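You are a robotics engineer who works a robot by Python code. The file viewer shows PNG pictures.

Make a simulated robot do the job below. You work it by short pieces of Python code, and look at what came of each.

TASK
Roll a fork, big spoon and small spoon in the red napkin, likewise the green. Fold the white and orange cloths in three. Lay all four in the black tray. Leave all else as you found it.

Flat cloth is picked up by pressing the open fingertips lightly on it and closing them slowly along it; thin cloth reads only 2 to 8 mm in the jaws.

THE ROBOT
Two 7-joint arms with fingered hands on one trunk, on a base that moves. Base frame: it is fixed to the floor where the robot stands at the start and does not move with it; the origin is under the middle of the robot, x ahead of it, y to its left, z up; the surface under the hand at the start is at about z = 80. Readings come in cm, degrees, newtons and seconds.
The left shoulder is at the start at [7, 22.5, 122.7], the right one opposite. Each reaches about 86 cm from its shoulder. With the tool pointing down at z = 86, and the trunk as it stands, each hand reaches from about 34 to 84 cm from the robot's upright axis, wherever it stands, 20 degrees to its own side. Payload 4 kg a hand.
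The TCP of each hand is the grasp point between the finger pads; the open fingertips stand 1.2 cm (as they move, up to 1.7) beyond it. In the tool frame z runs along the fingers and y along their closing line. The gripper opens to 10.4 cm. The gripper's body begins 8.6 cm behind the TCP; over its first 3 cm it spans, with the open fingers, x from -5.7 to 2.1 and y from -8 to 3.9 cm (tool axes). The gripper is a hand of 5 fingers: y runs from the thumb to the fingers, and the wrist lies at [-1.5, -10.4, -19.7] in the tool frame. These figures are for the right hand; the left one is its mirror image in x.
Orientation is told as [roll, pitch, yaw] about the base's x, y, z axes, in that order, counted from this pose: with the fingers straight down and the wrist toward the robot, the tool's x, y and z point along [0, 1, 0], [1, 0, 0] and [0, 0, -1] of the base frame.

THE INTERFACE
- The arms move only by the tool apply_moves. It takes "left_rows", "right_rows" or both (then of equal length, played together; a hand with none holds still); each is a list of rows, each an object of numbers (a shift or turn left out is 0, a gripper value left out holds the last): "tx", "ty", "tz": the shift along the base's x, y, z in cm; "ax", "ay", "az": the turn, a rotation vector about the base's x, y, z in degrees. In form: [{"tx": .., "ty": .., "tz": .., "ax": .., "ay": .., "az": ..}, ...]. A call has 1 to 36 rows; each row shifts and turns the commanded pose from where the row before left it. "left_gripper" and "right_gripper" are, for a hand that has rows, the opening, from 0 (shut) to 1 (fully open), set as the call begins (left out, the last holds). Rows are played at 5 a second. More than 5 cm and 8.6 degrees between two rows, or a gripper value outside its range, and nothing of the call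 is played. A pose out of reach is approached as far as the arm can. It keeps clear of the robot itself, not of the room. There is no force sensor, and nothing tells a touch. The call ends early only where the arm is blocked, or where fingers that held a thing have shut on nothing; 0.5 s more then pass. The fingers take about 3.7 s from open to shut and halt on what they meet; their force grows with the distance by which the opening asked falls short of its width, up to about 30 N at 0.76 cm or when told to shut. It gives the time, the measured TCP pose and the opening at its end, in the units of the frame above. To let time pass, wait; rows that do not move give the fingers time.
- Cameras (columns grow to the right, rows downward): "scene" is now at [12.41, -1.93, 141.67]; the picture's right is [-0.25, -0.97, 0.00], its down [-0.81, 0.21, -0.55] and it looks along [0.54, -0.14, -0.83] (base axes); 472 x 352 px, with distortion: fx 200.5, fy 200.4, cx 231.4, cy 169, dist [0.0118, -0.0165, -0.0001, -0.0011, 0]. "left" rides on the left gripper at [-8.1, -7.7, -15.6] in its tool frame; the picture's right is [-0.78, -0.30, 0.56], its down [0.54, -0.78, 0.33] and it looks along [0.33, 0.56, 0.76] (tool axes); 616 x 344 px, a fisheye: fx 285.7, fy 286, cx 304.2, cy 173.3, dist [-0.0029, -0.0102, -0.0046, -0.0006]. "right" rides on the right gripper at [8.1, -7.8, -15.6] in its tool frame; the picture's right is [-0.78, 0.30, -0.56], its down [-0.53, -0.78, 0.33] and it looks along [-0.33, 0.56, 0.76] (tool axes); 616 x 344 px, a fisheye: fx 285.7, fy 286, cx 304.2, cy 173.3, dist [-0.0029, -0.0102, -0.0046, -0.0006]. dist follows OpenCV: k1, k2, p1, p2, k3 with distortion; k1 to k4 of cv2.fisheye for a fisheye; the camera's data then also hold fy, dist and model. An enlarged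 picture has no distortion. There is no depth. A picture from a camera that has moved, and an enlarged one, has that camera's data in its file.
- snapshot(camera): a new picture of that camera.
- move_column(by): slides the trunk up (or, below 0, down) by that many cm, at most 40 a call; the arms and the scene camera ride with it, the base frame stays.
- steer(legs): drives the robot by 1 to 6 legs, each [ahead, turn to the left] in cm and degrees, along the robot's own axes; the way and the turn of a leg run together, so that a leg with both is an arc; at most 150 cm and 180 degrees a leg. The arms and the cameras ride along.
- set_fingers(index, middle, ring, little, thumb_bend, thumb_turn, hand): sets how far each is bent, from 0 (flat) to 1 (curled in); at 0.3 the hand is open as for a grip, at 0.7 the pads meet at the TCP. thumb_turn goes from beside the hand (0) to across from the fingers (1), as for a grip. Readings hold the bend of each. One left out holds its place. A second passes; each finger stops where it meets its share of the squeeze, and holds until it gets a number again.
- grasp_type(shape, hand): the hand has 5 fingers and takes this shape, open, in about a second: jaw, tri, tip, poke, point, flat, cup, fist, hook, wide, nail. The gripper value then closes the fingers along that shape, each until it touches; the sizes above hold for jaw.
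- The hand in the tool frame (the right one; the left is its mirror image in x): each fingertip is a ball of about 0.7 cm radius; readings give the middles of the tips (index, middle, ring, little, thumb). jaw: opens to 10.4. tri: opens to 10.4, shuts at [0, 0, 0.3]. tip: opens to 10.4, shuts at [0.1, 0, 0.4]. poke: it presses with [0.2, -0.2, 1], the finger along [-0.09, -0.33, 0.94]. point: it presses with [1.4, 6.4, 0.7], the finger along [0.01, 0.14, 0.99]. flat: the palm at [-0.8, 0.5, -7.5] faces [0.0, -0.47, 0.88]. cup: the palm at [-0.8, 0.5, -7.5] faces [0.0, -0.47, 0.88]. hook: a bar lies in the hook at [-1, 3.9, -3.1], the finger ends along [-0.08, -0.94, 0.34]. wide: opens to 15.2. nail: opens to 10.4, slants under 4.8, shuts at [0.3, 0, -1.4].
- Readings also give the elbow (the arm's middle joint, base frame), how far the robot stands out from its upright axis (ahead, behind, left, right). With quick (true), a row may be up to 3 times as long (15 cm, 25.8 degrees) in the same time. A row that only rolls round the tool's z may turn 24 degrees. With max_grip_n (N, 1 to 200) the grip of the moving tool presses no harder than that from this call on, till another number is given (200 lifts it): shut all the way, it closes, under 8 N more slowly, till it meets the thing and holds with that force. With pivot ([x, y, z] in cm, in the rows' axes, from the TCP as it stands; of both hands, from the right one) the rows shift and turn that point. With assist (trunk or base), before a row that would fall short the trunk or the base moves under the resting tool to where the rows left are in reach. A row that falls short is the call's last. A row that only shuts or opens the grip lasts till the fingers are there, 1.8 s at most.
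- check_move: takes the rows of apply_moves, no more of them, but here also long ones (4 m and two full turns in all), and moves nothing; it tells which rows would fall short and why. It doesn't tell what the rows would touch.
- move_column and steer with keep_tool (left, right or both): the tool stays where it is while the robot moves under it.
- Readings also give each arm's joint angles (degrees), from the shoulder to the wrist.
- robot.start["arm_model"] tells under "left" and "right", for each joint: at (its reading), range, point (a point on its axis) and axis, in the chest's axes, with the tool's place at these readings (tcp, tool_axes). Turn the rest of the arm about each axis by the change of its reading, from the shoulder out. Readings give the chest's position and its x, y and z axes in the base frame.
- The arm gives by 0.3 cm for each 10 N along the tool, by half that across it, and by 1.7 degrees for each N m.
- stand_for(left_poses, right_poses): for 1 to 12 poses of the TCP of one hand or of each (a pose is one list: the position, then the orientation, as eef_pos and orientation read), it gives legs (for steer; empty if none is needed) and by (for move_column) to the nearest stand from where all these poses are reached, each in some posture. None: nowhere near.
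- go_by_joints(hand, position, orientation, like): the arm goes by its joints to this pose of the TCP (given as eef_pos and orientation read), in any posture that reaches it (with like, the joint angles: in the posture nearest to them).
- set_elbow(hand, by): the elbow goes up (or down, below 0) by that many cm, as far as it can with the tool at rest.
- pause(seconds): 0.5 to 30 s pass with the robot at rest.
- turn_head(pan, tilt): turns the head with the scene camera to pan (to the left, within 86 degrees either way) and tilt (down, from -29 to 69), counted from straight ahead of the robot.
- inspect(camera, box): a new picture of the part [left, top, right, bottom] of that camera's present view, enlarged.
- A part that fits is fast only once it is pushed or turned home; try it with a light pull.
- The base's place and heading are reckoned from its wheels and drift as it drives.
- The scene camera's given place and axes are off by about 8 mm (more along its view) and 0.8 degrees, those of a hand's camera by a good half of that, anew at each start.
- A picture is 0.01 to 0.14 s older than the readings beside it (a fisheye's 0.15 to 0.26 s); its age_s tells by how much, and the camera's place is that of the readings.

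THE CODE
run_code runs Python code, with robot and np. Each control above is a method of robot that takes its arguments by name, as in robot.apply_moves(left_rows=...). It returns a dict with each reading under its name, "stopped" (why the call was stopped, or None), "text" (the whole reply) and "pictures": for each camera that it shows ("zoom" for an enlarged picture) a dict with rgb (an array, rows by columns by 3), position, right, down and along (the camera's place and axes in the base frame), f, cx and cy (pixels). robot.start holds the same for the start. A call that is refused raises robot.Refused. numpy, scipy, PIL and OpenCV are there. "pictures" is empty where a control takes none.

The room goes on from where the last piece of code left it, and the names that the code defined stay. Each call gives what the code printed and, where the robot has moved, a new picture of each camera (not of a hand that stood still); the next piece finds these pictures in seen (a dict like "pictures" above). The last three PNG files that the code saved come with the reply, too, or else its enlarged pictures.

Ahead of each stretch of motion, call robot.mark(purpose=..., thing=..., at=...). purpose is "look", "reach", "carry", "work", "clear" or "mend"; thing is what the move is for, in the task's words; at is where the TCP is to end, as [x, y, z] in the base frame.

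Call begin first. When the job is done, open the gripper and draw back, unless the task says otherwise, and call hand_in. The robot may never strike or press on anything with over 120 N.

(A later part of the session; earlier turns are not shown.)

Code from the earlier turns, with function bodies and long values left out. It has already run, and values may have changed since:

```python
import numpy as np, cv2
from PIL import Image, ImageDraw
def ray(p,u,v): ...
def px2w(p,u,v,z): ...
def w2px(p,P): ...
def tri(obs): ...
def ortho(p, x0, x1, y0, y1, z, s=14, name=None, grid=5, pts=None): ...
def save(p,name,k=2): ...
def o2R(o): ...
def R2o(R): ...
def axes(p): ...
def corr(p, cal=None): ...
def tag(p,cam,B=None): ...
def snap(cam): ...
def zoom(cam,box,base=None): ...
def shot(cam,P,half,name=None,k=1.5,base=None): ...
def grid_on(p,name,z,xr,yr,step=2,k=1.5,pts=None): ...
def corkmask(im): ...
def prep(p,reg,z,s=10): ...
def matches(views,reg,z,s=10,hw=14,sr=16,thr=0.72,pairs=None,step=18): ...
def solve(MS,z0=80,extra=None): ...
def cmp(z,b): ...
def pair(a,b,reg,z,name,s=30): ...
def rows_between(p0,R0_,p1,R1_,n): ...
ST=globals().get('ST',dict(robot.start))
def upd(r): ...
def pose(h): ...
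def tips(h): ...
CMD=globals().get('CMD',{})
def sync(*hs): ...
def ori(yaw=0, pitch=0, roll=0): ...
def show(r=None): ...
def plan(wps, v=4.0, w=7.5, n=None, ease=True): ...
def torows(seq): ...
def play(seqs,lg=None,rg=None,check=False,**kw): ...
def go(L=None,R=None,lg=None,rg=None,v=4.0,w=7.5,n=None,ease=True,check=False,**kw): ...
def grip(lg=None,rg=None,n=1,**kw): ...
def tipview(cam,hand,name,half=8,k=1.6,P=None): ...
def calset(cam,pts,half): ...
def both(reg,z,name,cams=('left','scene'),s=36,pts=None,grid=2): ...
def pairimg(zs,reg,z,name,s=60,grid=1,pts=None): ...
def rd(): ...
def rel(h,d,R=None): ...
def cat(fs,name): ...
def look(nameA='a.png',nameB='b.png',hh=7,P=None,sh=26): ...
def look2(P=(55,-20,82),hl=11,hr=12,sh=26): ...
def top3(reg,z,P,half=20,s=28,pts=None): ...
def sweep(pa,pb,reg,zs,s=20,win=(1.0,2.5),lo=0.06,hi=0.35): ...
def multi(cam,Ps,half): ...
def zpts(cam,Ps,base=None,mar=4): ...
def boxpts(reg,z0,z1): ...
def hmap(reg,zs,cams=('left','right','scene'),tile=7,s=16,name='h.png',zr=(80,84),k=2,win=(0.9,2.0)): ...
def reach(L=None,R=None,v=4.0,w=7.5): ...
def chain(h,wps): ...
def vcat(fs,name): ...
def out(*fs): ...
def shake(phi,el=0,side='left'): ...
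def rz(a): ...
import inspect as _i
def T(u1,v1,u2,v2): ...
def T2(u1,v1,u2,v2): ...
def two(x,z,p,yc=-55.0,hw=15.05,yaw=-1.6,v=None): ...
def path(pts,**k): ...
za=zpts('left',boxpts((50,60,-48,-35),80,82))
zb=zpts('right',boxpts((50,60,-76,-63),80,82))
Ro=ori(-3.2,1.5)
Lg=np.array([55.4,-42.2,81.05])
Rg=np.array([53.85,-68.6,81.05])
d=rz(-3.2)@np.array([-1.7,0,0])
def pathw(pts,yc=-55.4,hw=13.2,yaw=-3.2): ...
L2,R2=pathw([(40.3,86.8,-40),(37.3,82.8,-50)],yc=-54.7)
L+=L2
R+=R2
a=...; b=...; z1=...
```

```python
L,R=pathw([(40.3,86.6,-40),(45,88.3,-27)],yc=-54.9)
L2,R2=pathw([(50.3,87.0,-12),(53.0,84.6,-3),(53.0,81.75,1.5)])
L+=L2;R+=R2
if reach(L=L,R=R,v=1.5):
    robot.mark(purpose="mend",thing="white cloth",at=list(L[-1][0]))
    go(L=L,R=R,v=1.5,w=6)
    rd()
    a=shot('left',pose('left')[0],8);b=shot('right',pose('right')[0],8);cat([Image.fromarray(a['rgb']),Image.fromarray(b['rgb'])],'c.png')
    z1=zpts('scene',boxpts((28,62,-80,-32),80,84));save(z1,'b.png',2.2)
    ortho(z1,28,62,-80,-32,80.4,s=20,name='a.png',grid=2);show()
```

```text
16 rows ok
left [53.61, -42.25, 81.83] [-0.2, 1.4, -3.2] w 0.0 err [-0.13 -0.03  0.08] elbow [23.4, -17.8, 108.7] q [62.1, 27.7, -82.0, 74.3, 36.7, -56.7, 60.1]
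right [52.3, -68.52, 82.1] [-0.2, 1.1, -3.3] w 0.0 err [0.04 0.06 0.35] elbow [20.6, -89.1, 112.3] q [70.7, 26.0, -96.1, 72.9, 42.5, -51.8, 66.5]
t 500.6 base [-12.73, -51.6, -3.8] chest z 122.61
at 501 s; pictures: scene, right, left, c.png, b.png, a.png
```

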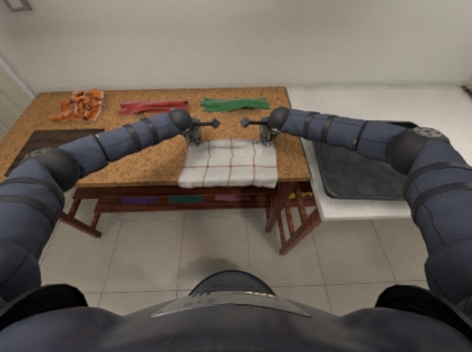

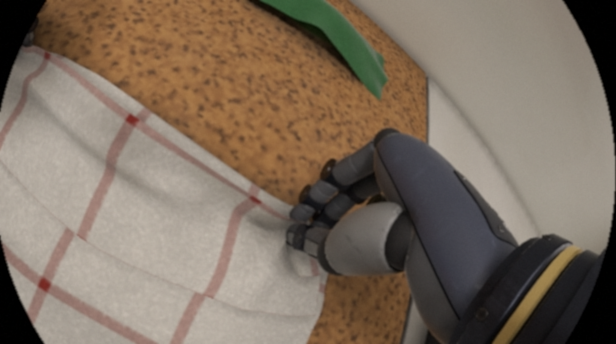

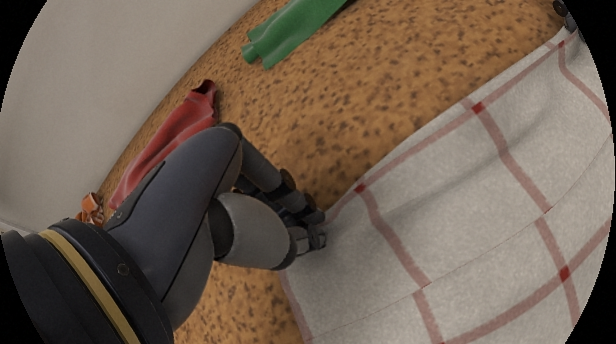

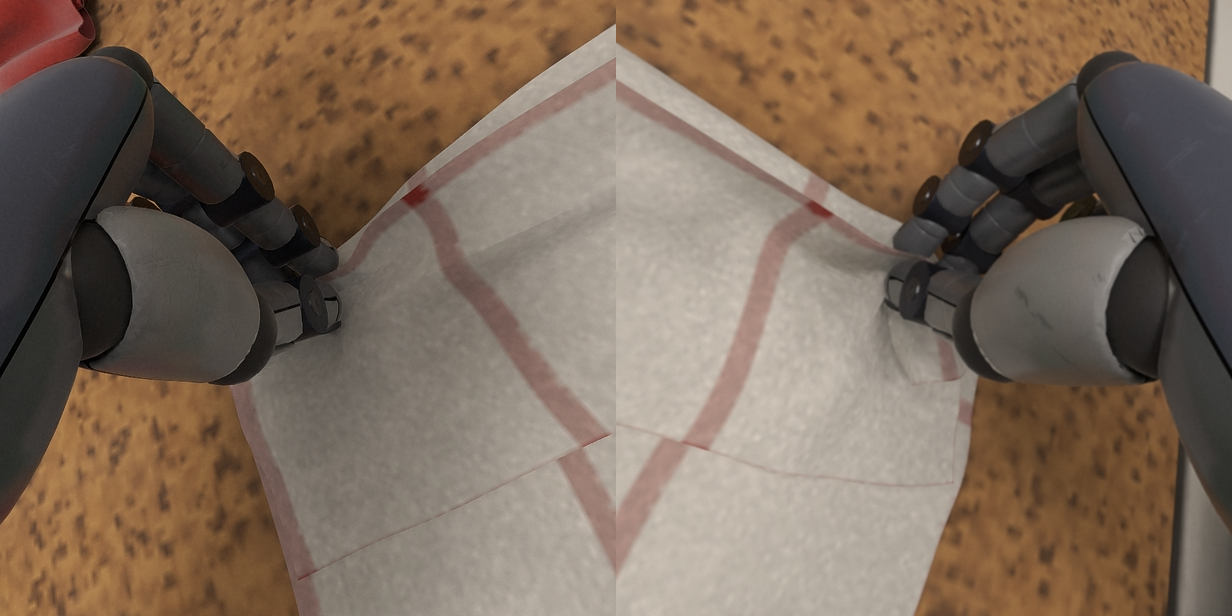

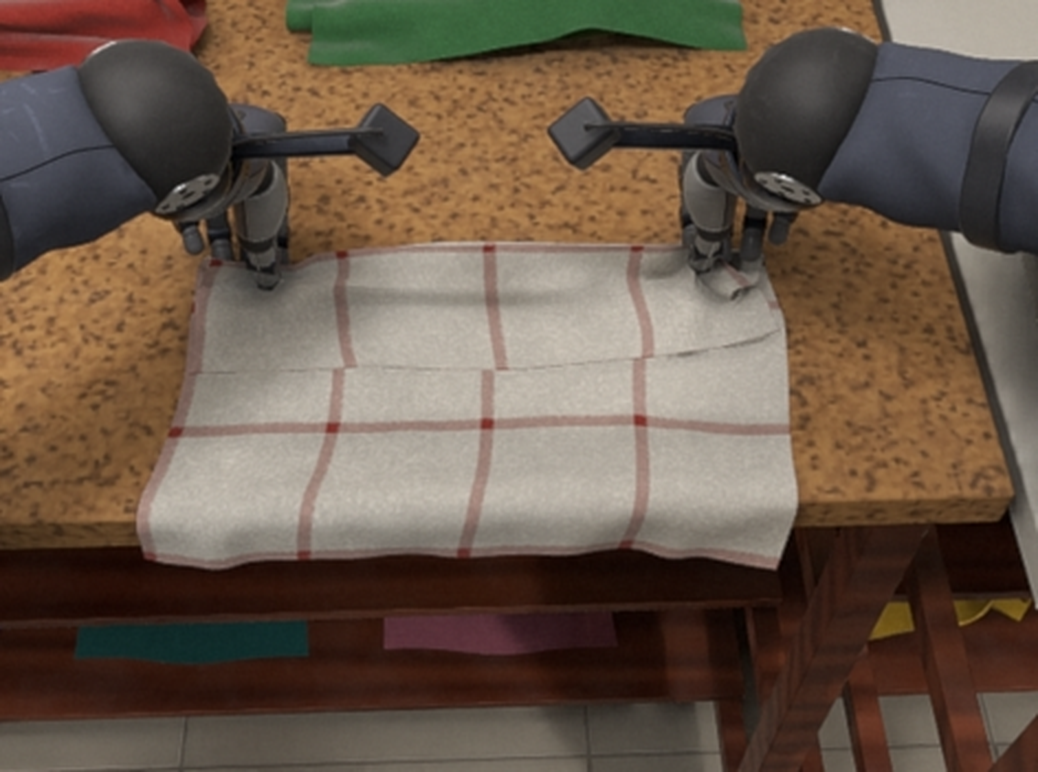

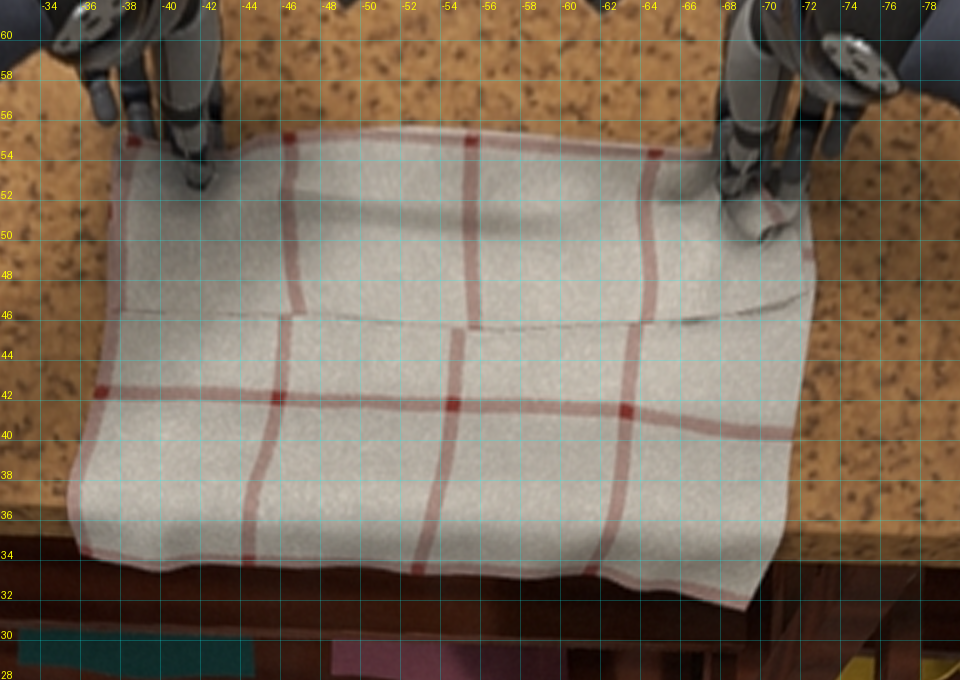

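```python
Ro=ori(-3.2,1.5)
d=rz(-3.2)@np.array([1.8,0,-0.25])
robot.mark(purpose="clear",thing="white cloth",at=[45,-42,89])
go(L=[(CMD['left'][0]+d,Ro)],R=[(CMD['right'][0]+d,Ro)],lg=0.35,rg=0.35,n=7,ease=False)
L,R=pathw([(55.5,84.5,0),(50,89,-12)],yc=-55,hw=14)
go(L=L,R=R,v=2.2)
rd()
a=shot('left',np.array([52,-44,81.]),9);b=shot('right',np.array([51,-67,81.]),9);cat([Image.fromarray(a['rgb']),Image.fromarray(b['rgb'])],'c.png')
z1=zpts('scene',boxpts((28,62,-80,-32),80,84));save(z1,'b.png',2.2)
ortho(z1,28,62,-80,-32,80.4,s=20,name='a.png',grid=2);show()
```

```text
left [50.71, -40.95, 88.9] [-0.2, -12.1, -3.1] w 3.67 err [-0.07  0.07 -0.1 ] elbow [20.7, -12.1, 109.8] q [61.0, 38.9, -80.5, 98.5, 19.9, -63.4, 73.5]
right [49.17, -68.92, 88.94] [-0.2, -12.1, -3.3] w 3.57 err [-0.05  0.06 -0.06] elbow [17.9, -94.3, 114.2] q [72.8, 36.6, -96.1, 97.1, 23.1, -60.4, 82.9]
t 504.2 base [-12.73, -51.6, -3.8] chest z 122.57
at 504 s; pictures: scene, right, left, c.png, b.png, a.png
```

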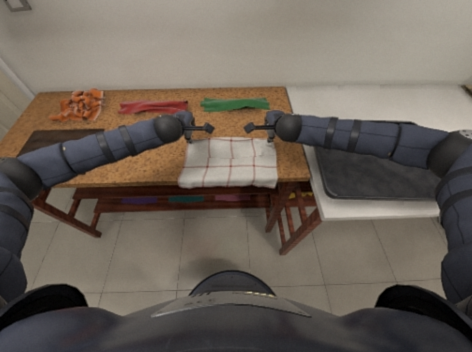

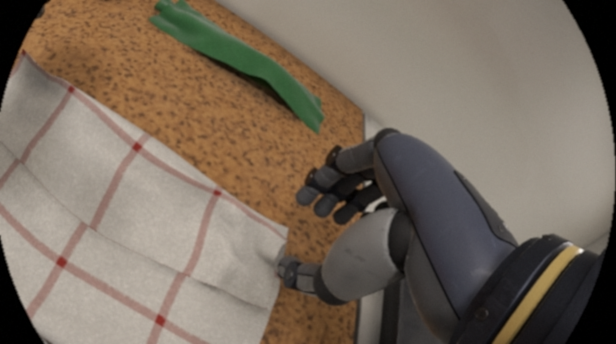

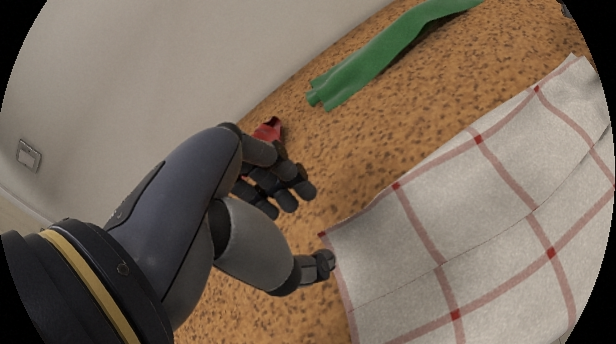

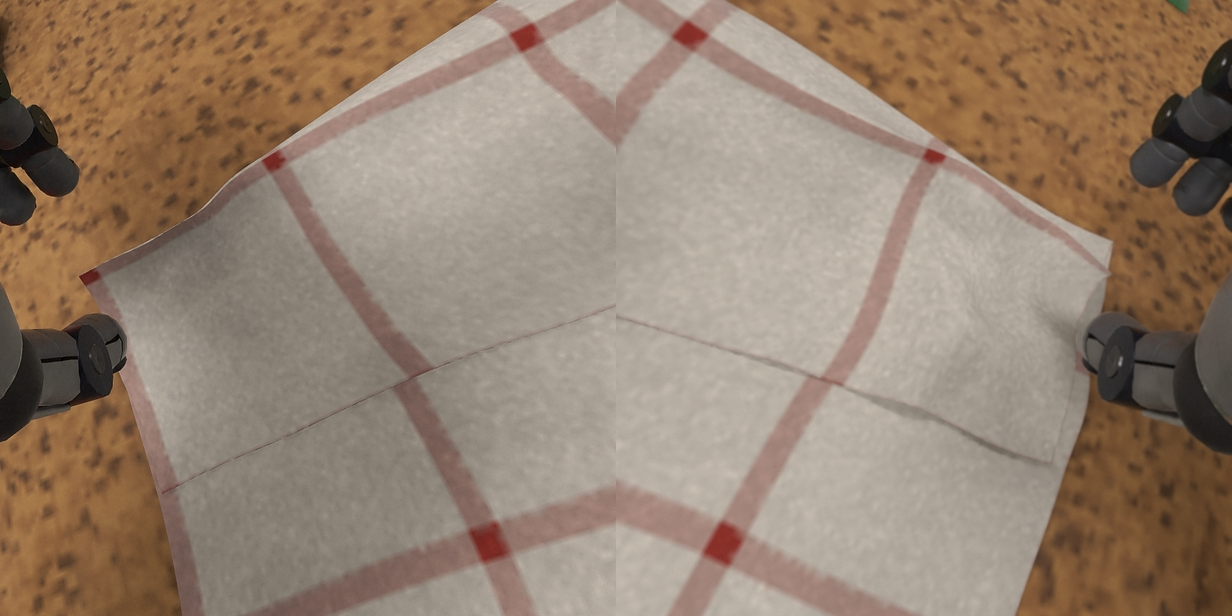

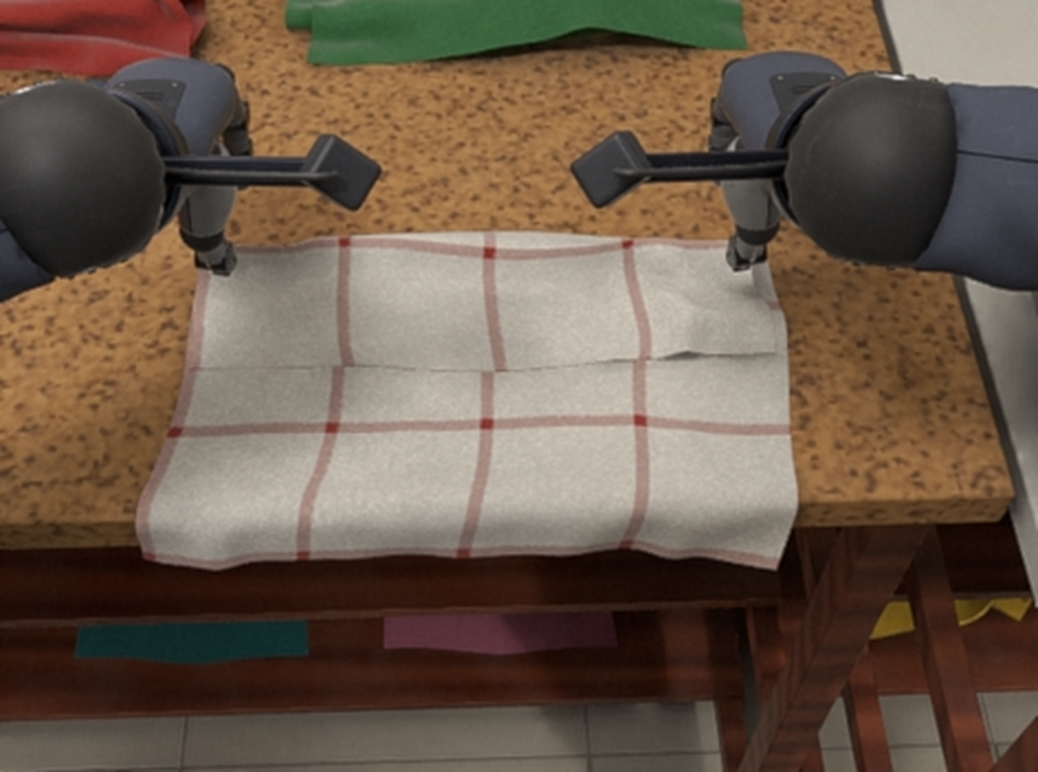

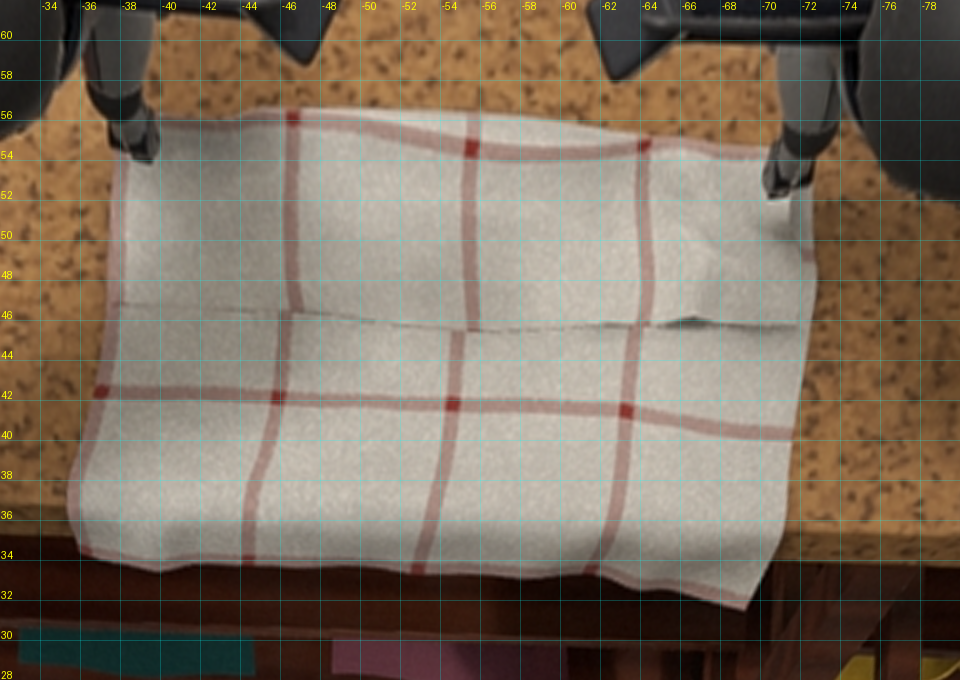

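```python
print('c',tri([(a,524,37),(b,689-616,35)]))
print('l',tri([(a,273,161),(z1,345/2.2,243/2.2)]))
print('r',tri([(b,933-616,157),(z1,628/2.2,244/2.2)]))
s=snap('scene')
z2=zpts('scene',boxpts((30,40,-76,-33),75,81),s);save(z2,'b.png',2.2)
try:
    a2=shot('left',np.array([37,-45,79.]),10,'a.png',1.2);b2=shot('right',np.array([36,-64,79.]),10,'c.png',1.2)
except Exception as e: print(e)
```

```text
c (array([ 53.58648489, -55.49995153,  81.36956026]), array([0.02, 0.02]))
l (array([ 54.150444  , -46.85739791,  82.33273107]), array([0.07, 0.07]))
r (array([ 53.62226939, -64.01202368,  81.52598164]), array([0.06, 0.06]))
at 504 s; pictures: b.png, a.png, c.png
```

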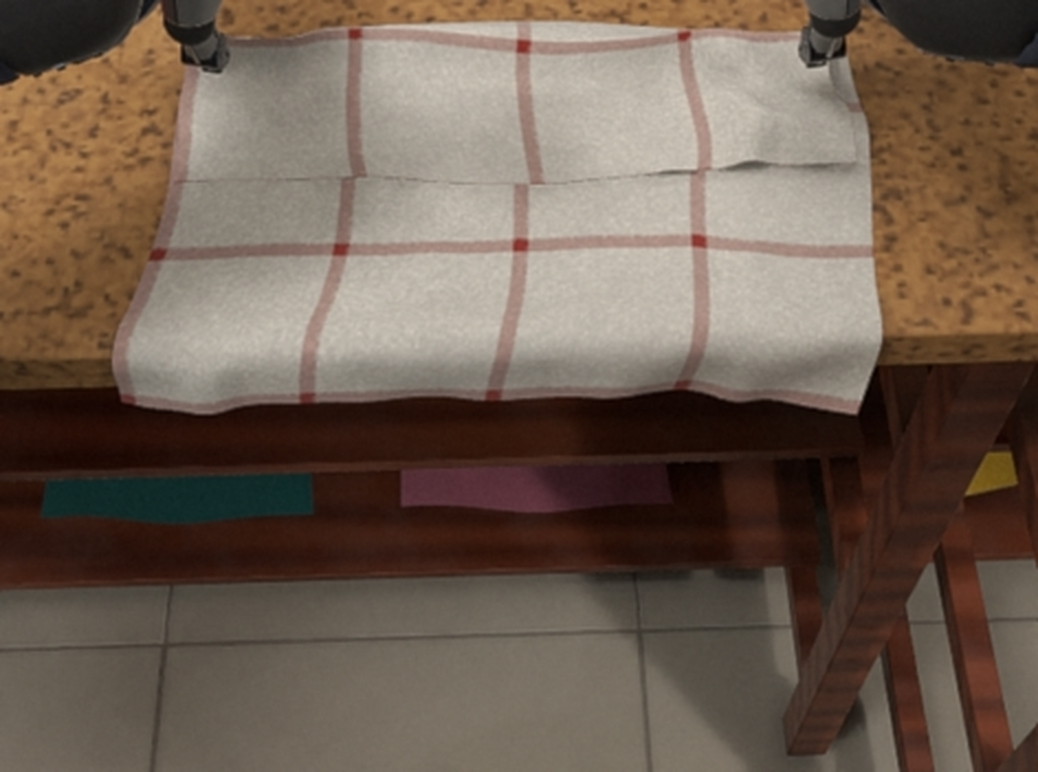

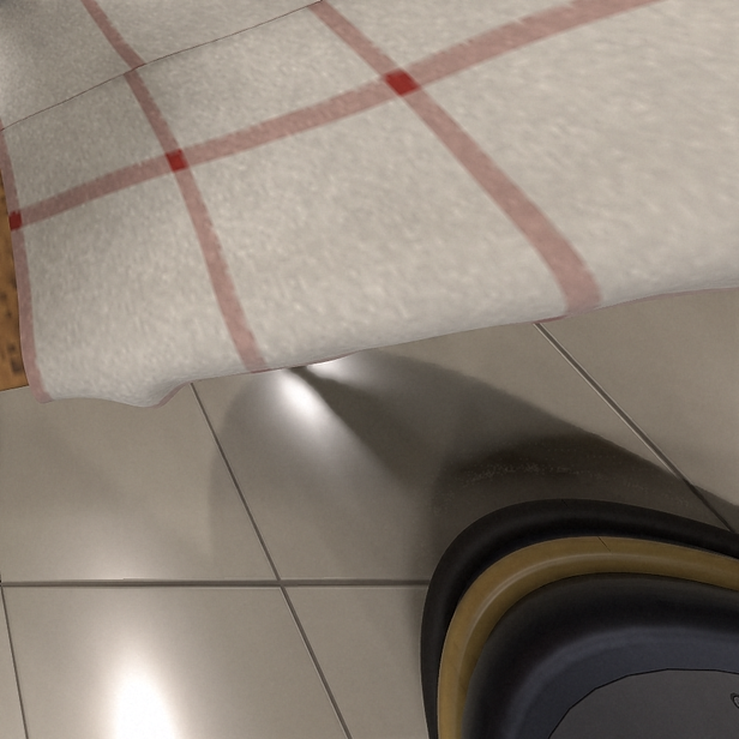

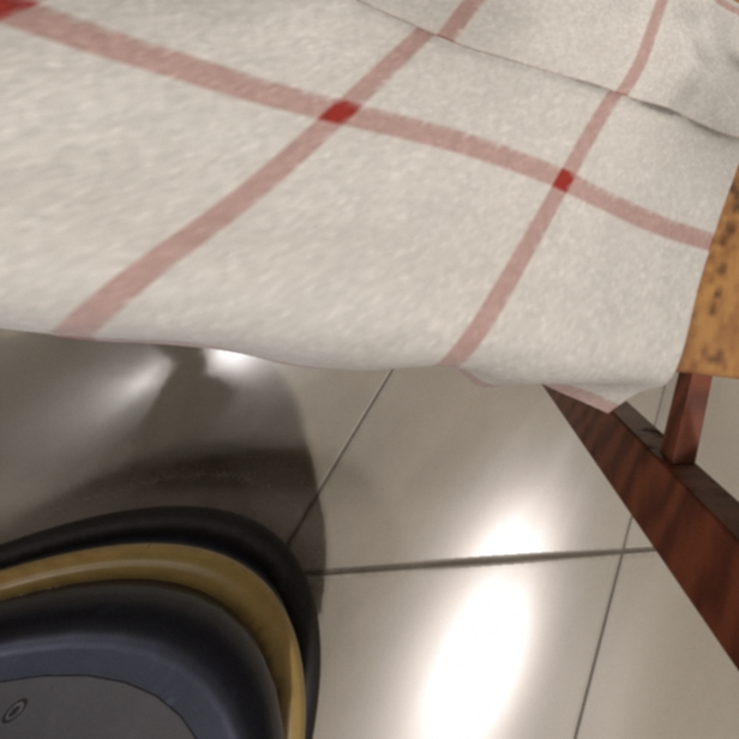

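```python
print('Rcorner',tri([(z2,858/2.2,412/2.2),(b2,612/1.2,411/1.2)]))
print('Rstripe',tri([(z2,682/2.2,387/2.2),(b2,480/1.2,383/1.2)]))
print('Lbump',tri([(z2,200/2.2,413/2.2),(a2,160/1.2,405/1.2)]))
print('Lstripe',tri([(z2,307/2.2,403/2.2),(a2,272/1.2,371/1.2)]))
print('Cstripe',tri([(z2,493/2.2,400/2.2),(a2,552/1.2,319/1.2)]))
print('table edge',px2w(a2,10/1.2,388/1.2,80.08),px2w(b2,720/1.2,375/1.2,80.08),px2w(z2,50/2.2,362/2.2,80.08),px2w(z2,950/2.2,336/2.2,80.08))
print('s1',[px2w(a2,u/1.2,v/1.2,80.25).round(2) for u,v in [(14,220),(176,160),(400,82)]],[px2w(b2,u/1.2,v/1.2,80.25).round(2) for u,v in [(338,112),(564,180),(712,240)]])
print('silh',[px2w(a2,u/1.2,v/1.2,79.5).round(2) for u,v in [(42,402),(255,372),(580,312)]],[px2w(b2,u/1.2,v/1.2,79.5).round(2) for u,v in [(75,335),(455,365),(668,383)]])
for z in (77.5,76.5,75.5): print(z,[px2w(z2,u/2.2,v/2.2,z).round(2) for u,v in [(122,402),(200,413),(307,403),(682,387),(780,403),(858,412)]])
print(z2['position'])
```

```text
Rcorner (array([ 33.83833571, -70.54948307,  76.07290033]), array([0.02, 0.02]))
Rstripe (array([ 34.85356354, -63.01722023,  77.99476401]), array([1.08, 1.08]))
Lbump (array([ 35.23906851, -39.21173653,  77.08643209]), array([0.27, 0.27]))
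Lstripe (array([ 35.44381686, -44.20857648,  77.21848555]), array([0.16, 0.16]))
Cstripe (array([ 35.18263268, -52.97535464,  76.97044606]), array([0.04, 0.04]))
table edge [ 36.97215514 -34.2155331   80.08      ] [ 35.75570156 -73.70268695  80.08      ] [ 36.83933257 -32.44503758  80.08      ] [ 35.44553078 -74.47364681  80.08      ]
s1 [array([ 42.45, -37.02,  80.25]), array([ 42.18, -45.88,  80.25]), array([ 41.77, -54.61,  80.25])] [array([ 41.84, -54.6 ,  80.25]), array([ 41.48, -63.35,  80.25]), array([ 40.51, -71.67,  80.25])]
silh [array([ 36.31, -35.3 ,  79.5 ]), array([ 35.82, -44.17,  79.5 ]), array([ 35.58, -53.23,  79.5 ])] [array([ 35.69, -53.44,  79.5 ]), array([ 35.52, -62.77,  79.5 ]), array([ 35.34, -71.42,  79.5 ])]
77.5 [array([ 35.95, -35.28,  77.5 ]), array([ 35.1 , -39.02,  77.5 ]), array([ 35.31, -44.09,  77.5 ]), array([ 34.98, -62.  ,  77.5 ]), array([ 33.81, -66.54,  77.5 ]), array([ 33.09, -70.14,  77.5 ])]
76.5 [array([ 36.51, -35.01,  76.5 ]), array([ 35.65, -38.82,  76.5 ]), array([ 35.86, -43.96,  76.5 ]), array([ 35.54, -62.14,  76.5 ]), array([ 34.34, -66.75,  76.5 ]), array([ 33.61, -70.41,  76.5 ])]
75.5 [array([ 37.08, -34.75,  75.5 ]), array([ 36.21, -38.61,  75.5 ]), array([ 36.42, -43.83,  75.5 ]), array([ 36.09, -62.29,  75.5 ]), array([ 34.88, -66.97,  75.5 ]), array([ 34.13, -70.69,  75.5 ])]
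[ -0.62921495 -52.52377588 142.22327482]
at 504 s; pictures: none, as the robot has not moved
```

```python
def at_thumb(P,Rm,cc): return np.array(P,float)-Rm@np.array([0,-cc/2,0.3])
Rh=ori(-2,-78);cc=7.6
Lt=[(32.5,-38.3,75.2),(36.6,-38.3,75.4),(36.6,-38.3,76.2),(35.3,-38.3,77.0),(34.5,-38.3,78.1),(34.6,-38.3,79.2)]
Rt=[(31.5,-67.6,74.5),(35.7,-67.6,74.7),(35.7,-67.6,75.5),(34.2,-67.6,76.5),(33.2,-67.6,77.9),(33.1,-67.6,79.2)]
Lh=[(at_thumb(p,Rh,cc),Rh) for p in Lt];Rr=[(at_thumb(p,Rh,cc),Rh) for p in Rt]
pre=pathw([(38,87,-45)],yc=-53.5,hw=14.6)
print(reach(L=pre[0]+Lh[:2],R=pre[1]+Rr[:2]))
s_=plan({'left':pre[0]+Lh[:2],'right':pre[1]+Rr[:2]},4,7.5);print(robot.check_move(**{h+'_rows':torows(x) for h,x in s_.items()})['text'])
L,R=pathw([(34,79.5,-78),(25,85,-40),(27,88.5,-28),(31.5,90.5,-10),(37,90,10),(41,86.5,27),(43,83.2,34)],yc=-53,hw=14.65)
print(reach(L=pre[0]+L,R=pre[1]+R,v=5,w=8.5))
```

```text
11 rows ok
True
every row is in reach
left fingertips at the last pose, as now bent (base frame): [[37.9, -38.9, 81.6], [38.0, -37.2, 81.5], [37.7, -35.6, 81.7], [36.6, -34.0, 82.1], [36.8, -38.3, 76.5]]
right fingertips at the last pose, as now bent (base frame): [[37.1, -67.0, 80.8], [37.0, -68.7, 80.8], [36.6, -70.3, 81.0], [35.4, -71.8, 81.4], [35.9, -67.6, 75.7]]
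22 rows ok
True
at 504 s; pictures: scene
```

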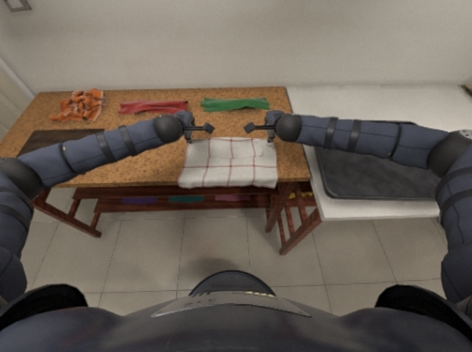

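```python
pre=pathw([(38,87,-45),(32.3,81.8,-70)],yc=-53.0,hw=14.6)
robot.mark(purpose="reach",thing="white cloth",at=list(Lh[1][0]))
go(L=pre[0]+Lh[:1],R=pre[1]+Rr[:1],lg=0.6,rg=0.6,v=3,w=7.5)
rd();show();print(tips('left').round(2),tips('right').round(2))
a=shot('left',pose('left')[0]+[2,-1,-1],8,'a.png');b=shot('right',pose('right')[0]+[2,1,-1],8,'c.png')
z1=zpts('scene',boxpts((28,62,-80,-32),76,84));save(z1,'b.png',2.2)
```

```text
left [32.92, -38.3, 78.95] [-1.2, -78.1, -1.2] w 6.19 err [-0.08  0.02 -0.03] elbow [7.4, -15.0, 95.3] q [21.6, 31.2, -96.0, 76.8, -90.2, -99.4, 133.9]
right [31.9, -67.54, 78.2] [-0.4, -78.3, -1.4] w 6.26 err [-0.1   0.08 -0.08] elbow [5.1, -88.3, 95.2] q [26.6, 26.4, -103.6, 72.6, -86.2, -100.8, 135.0]
t 506.6 base [-12.73, -51.6, -3.8] chest z 122.62
[[ 34.05 -38.94  82.6 ]
 [ 34.2  -37.27  82.59]
 [ 33.84 -35.52  82.69]
 [ 32.76 -33.96  83.25]
 [ 32.37 -38.28  74.98]] [[ 33.1  -66.99  81.89]
 [ 33.05 -68.64  81.91]
 [ 32.56 -70.29  82.01]
 [ 31.43 -71.73  82.52]
 [ 31.35 -67.58  74.27]]
at 507 s; pictures: scene, right, left, a.png, c.png, b.png
```

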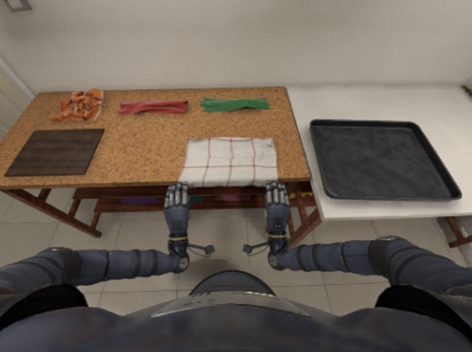

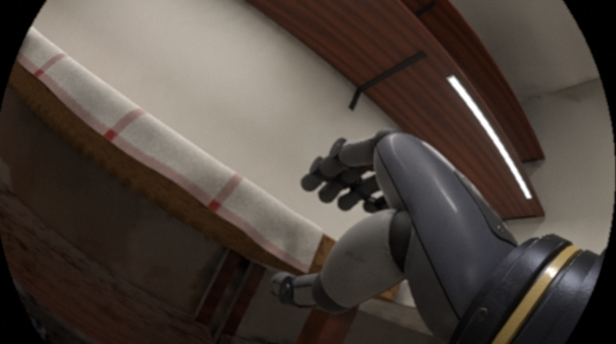

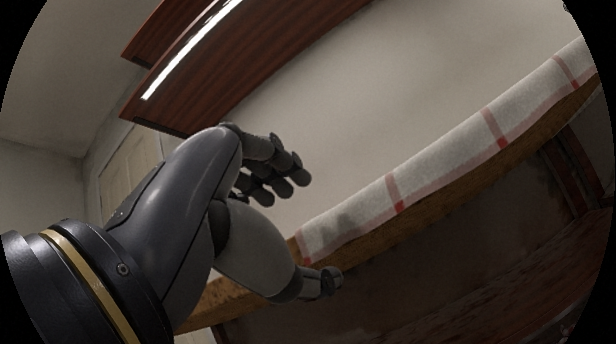

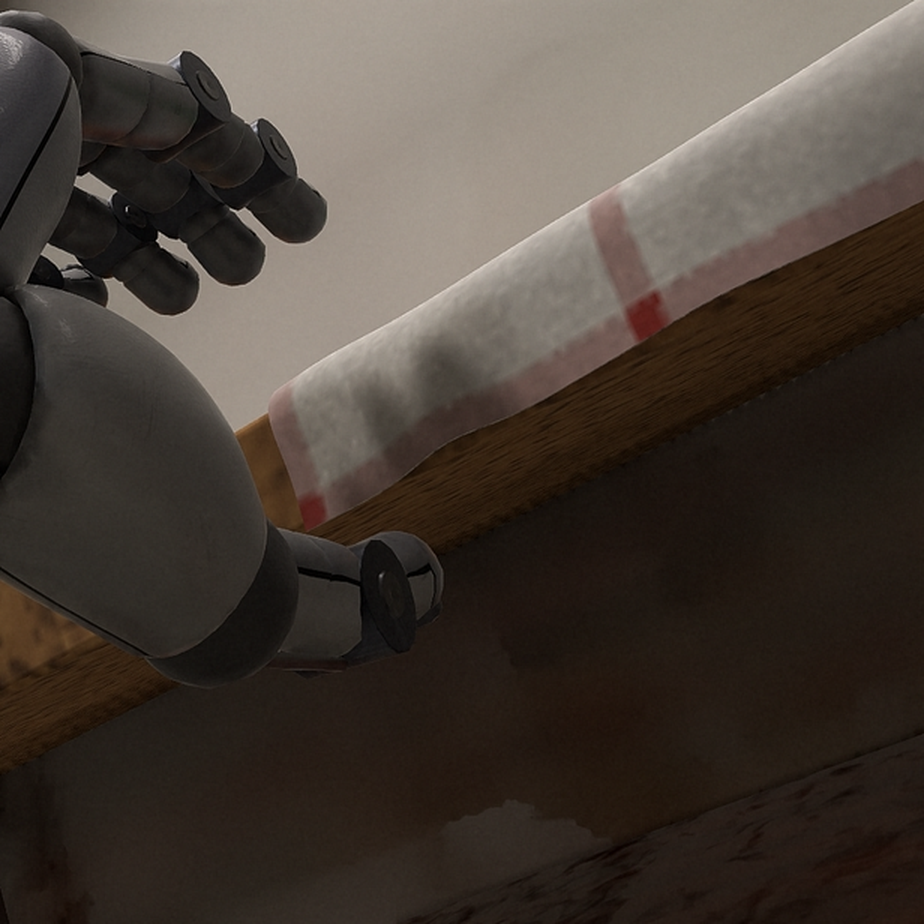

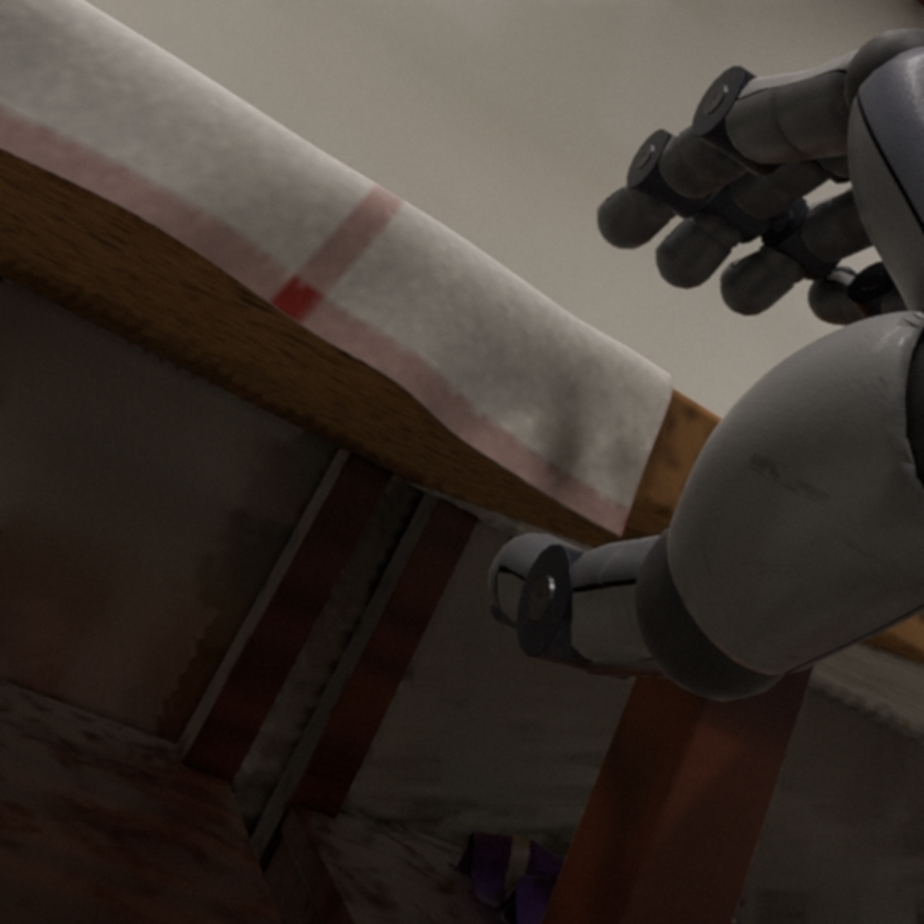

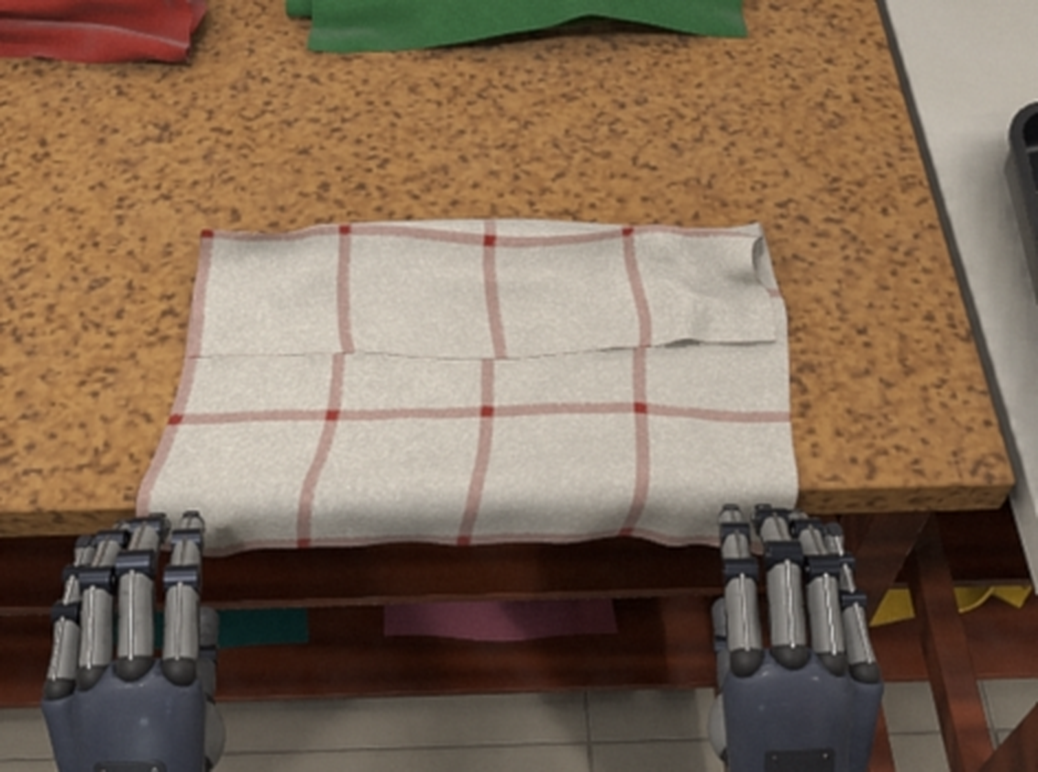

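```python
print('Ls',tri([(z2,307/2.2,403/2.2),(a,645/1.5,341/1.5)]))
print('Lc',tri([(z2,122/2.2,402/2.2),(a,306/1.5,530/1.5)]))
print('Lb',tri([(z2,200/2.2,413/2.2),(a,455/1.5,440/1.5)]))
print('Rs',tri([(z2,682/2.2,387/2.2),(b,288/1.5,311/1.5)]))
print('Rc',tri([(z2,858/2.2,412/2.2),(b,623/1.5,536/1.5)]))
def ray(p,u,v):
    P=px2w(p,u,v,p['position'][2]+1.0);d=P-p['position'];return np.array(p['position']),d/np.linalg.norm(d)
def atx(p,u,v,x):
    o,d=ray(p,u,v);return (o+d*(x-o[0])/d[0]).round(2)
print('face L',atx(a,0,693/1.5,37.0),atx(a,250/1.5,422/1.5,36.9),'R',atx(b,640/1.5,541/1.5,35.6),atx(b,700/1.5,406/1.5,35.6))
print(atx(b,470/1.5,443/1.5,34.4),atx(b,540/1.5,487/1.5,34.1))
```

```text
Ls (array([ 35.60919645, -43.87261528,  76.93722875]), array([0.14, 0.14]))
Lc (array([ 36.26989038, -35.07381443,  76.88802007]), array([0.05, 0.05]))
Lb (array([ 35.44562801, -39.15042418,  76.99916532]), array([0.24, 0.24]))
Rs (array([ 35.34531388, -62.05046583,  76.85623609]), array([0.04, 0.04]))
Rc (array([ 33.90708484, -70.56043413,  75.93666687]), array([0.01, 0.01]))
Traceback (most recent call last):
  File "code168", line 7, in ray
    P=px2w(p,u,v,p['position'][2]+1.0);d=P-p['position'];return np.array(p['position']),d/np.linalg.norm(d)
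  File "code168", line 7, in ray
    P=px2w(p,u,v,p['position'][2]+1.0);d=P-p['position'];return np.array(p['position']),d/np.linalg.norm(d)
  File "code168", line 7, in ray
    P=px2w(p,u,v,p['position'][2]+1.0);d=P-p['position'];return np.array(p['position']),d/np.linalg.norm(d)
RecursionError: maximum recursion depth exceeded
at 507 s; pictures: none, as the robot has not moved
```

```python
import dis
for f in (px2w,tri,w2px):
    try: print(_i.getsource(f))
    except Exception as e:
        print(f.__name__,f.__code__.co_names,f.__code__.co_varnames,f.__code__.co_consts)
dis.dis(px2w)
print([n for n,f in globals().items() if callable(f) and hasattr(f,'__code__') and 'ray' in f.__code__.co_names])
print({k:v for k,v in a.items() if k!='rgb'});print({k:v for k,v in snap('scene').items() if k!='rgb'});print({k:v for k,v in snap('left').items() if k!='rgb'})
```

```text
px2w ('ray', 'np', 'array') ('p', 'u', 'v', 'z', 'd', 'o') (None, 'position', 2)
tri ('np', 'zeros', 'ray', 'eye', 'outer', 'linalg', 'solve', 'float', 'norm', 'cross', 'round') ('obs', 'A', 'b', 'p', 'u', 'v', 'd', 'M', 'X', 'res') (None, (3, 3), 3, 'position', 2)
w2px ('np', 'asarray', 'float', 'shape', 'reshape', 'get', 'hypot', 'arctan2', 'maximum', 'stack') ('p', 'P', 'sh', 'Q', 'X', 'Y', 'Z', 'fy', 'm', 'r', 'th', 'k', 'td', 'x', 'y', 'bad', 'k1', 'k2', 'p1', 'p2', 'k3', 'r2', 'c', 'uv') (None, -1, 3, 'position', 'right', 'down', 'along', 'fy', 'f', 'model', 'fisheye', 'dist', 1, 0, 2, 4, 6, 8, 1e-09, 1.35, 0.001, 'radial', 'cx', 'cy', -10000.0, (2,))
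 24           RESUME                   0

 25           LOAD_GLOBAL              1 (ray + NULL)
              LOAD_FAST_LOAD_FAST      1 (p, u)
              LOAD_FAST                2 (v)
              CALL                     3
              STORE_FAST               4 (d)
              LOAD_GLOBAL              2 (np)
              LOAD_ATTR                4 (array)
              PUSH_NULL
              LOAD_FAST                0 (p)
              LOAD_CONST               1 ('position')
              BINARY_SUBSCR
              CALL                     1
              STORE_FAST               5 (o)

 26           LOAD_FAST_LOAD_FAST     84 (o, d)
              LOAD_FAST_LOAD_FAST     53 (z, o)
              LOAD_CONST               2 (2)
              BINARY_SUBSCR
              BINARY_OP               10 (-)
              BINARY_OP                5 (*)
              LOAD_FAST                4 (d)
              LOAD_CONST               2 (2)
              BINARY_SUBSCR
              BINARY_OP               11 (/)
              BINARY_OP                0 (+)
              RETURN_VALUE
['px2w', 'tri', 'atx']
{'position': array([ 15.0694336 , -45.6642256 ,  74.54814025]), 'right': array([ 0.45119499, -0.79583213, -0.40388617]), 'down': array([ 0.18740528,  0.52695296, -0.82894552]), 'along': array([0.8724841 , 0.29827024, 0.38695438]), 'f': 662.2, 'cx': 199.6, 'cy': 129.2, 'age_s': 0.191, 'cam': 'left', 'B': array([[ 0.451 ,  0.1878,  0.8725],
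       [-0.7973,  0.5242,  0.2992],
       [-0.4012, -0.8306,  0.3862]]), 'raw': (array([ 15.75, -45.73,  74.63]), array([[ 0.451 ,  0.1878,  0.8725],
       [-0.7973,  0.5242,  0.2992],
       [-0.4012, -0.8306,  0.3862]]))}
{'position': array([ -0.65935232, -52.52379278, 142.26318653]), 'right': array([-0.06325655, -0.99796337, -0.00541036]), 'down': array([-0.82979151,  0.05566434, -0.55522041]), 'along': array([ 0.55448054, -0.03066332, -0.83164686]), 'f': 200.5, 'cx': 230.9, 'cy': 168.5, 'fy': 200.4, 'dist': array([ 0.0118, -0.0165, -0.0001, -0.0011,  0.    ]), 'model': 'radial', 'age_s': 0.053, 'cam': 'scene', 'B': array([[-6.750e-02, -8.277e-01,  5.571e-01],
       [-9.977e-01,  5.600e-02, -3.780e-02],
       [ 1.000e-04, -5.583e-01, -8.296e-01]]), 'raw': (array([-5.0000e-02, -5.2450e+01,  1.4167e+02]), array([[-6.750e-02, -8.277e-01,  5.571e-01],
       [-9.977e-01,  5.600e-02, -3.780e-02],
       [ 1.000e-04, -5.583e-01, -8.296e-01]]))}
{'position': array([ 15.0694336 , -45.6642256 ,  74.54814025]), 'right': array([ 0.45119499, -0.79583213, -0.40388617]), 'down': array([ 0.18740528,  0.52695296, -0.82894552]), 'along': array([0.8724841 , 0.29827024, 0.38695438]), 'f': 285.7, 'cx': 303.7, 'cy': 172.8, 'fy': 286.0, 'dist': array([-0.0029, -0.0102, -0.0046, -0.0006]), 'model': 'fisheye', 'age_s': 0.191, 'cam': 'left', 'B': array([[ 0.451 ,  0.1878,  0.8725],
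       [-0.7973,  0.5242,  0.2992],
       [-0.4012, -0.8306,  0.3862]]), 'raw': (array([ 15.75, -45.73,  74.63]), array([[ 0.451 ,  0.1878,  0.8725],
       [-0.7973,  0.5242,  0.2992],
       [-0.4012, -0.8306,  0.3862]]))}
at 507 s; pictures: none, as the robot has not moved
```

```python
def ray(p,u,v):
    x=(u-p['cx'])/p['f'];y=(v-p['cy'])/p.get('fy',p['f']);m=p.get('model')
    if m=='fisheye':
        k=p['dist'];td=np.hypot(x,y);th=td
        for _ in range(12): th=td/(1+k[0]*th**2+k[1]*th**4+k[2]*th**6+k[3]*th**8)
        s_=np.sin(th)/max(td,1e-9);c=np.array([x*s_,y*s_,np.cos(th)])
    elif m=='radial':
        q=cv2.undistortPoints(np.array([[[x,y]]],float),np.eye(3),np.array(p['dist'],float))[0,0];c=np.array([q[0],q[1],1.])
    else: c=np.array([x,y,1.])
    d=c[0]*np.array(p['right'])+c[1]*np.array(p['down'])+c[2]*np.array(p['along']);return d/np.linalg.norm(d)
def atx(p,u,v,x):
    d=ray(p,u,v);o=np.array(p['position']);return (o+d*(x-o[0])/d[0]).round(2)
for p_ in (a,snap('scene'),snap('left')):
    print(w2px(p_,np.array(p_['position'])+30*ray(p_,60,40)))
print('Rc',tri([(z2,858/2.2,412/2.2),(b,623/1.5,536/1.5)]))
print('face L',atx(a,0,693/1.5,37.0),atx(a,250/1.5,422/1.5,36.9),'R',atx(b,640/1.5,541/1.5,35.6),atx(b,700/1.5,406/1.5,35.6))
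print(atx(b,470/1.5,443/1.5,34.4),atx(b,540/1.5,487/1.5,34.1))
```

```text
[59.98655295 39.94623733]
[60.02526754 40.01188026]
[59.99390762 39.99644013]
Rc (array([ 33.90708484, -70.56043413,  75.93666687]), array([0.01, 0.01]))
face L [ 37.   -24.46  76.98] [ 36.9  -34.45  79.84] R [ 35.6  -72.14  76.18] [ 35.6  -72.3   79.81]
[ 34.4  -66.51  76.18] [ 34.1  -68.28  76.04]
at 507 s; pictures: none, as the robot has not moved
```

```python
off=np.array([0.13,0,0.22])
Lt=[(36.05,75.2),(36.0,76.4),(35.7,77.0),(34.7,77.7),(34.0,78.7),(34.1,79.4),(35.0,79.5)]
Rt=[(35.3,74.6),(35.15,75.5),(34.3,76.3),(33.2,77.5),(32.7,78.8),(32.8,79.4),(33.6,79.5)]
Lh=[(at_thumb(np.array([x,-39.0,z])+off,Rh,cc),Rh) for x,z in Lt];Rr=[(at_thumb(np.array([x,-67.6,z])+off,Rh,cc),Rh) for x,z in Rt]
Lh[0]+=(1.5,);Rr[0]+=(1.5,)
go(L=Lh,R=Rr,v=0.7)
rd();show();print(tips('left').round(2),tips('right').round(2))
a=shot('left',pose('left')[0]+[0,-1,-2],7,'a.png');b=shot('right',pose('right')[0]+[0,1,-2],7,'c.png')
z1=zpts('scene',boxpts((28,62,-80,-32),76,84));save(z1,'b.png',2.2)
```

```text
left [35.58, -39.0, 83.46] [-0.8, -77.9, -1.5] w 6.19 err [-0.05  0.02 -0.04] elbow [9.1, -13.2, 97.1] q [25.9, 34.9, -94.9, 86.8, -88.0, -95.4, 127.8]
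right [34.17, -67.54, 83.43] [-0.7, -78.1, -1.3] w 6.26 err [-0.06  0.08 -0.07] elbow [6.6, -91.1, 97.5] q [31.7, 31.6, -102.7, 85.3, -84.7, -97.3, 128.0]
t 509.8 base [-12.73, -51.6, -3.8] chest z 122.55
[[ 36.73 -39.65  87.11]
 [ 36.87 -37.97  87.1 ]
 [ 36.51 -36.22  87.2 ]
 [ 35.43 -34.67  87.77]
 [ 35.02 -38.98  79.49]] [[ 35.38 -66.99  87.11]
 [ 35.33 -68.64  87.13]
 [ 34.84 -70.29  87.24]
 [ 33.7  -71.73  87.75]
 [ 33.61 -67.58  79.5 ]]
at 510 s; pictures: scene, right, left, a.png, c.png, b.png
```

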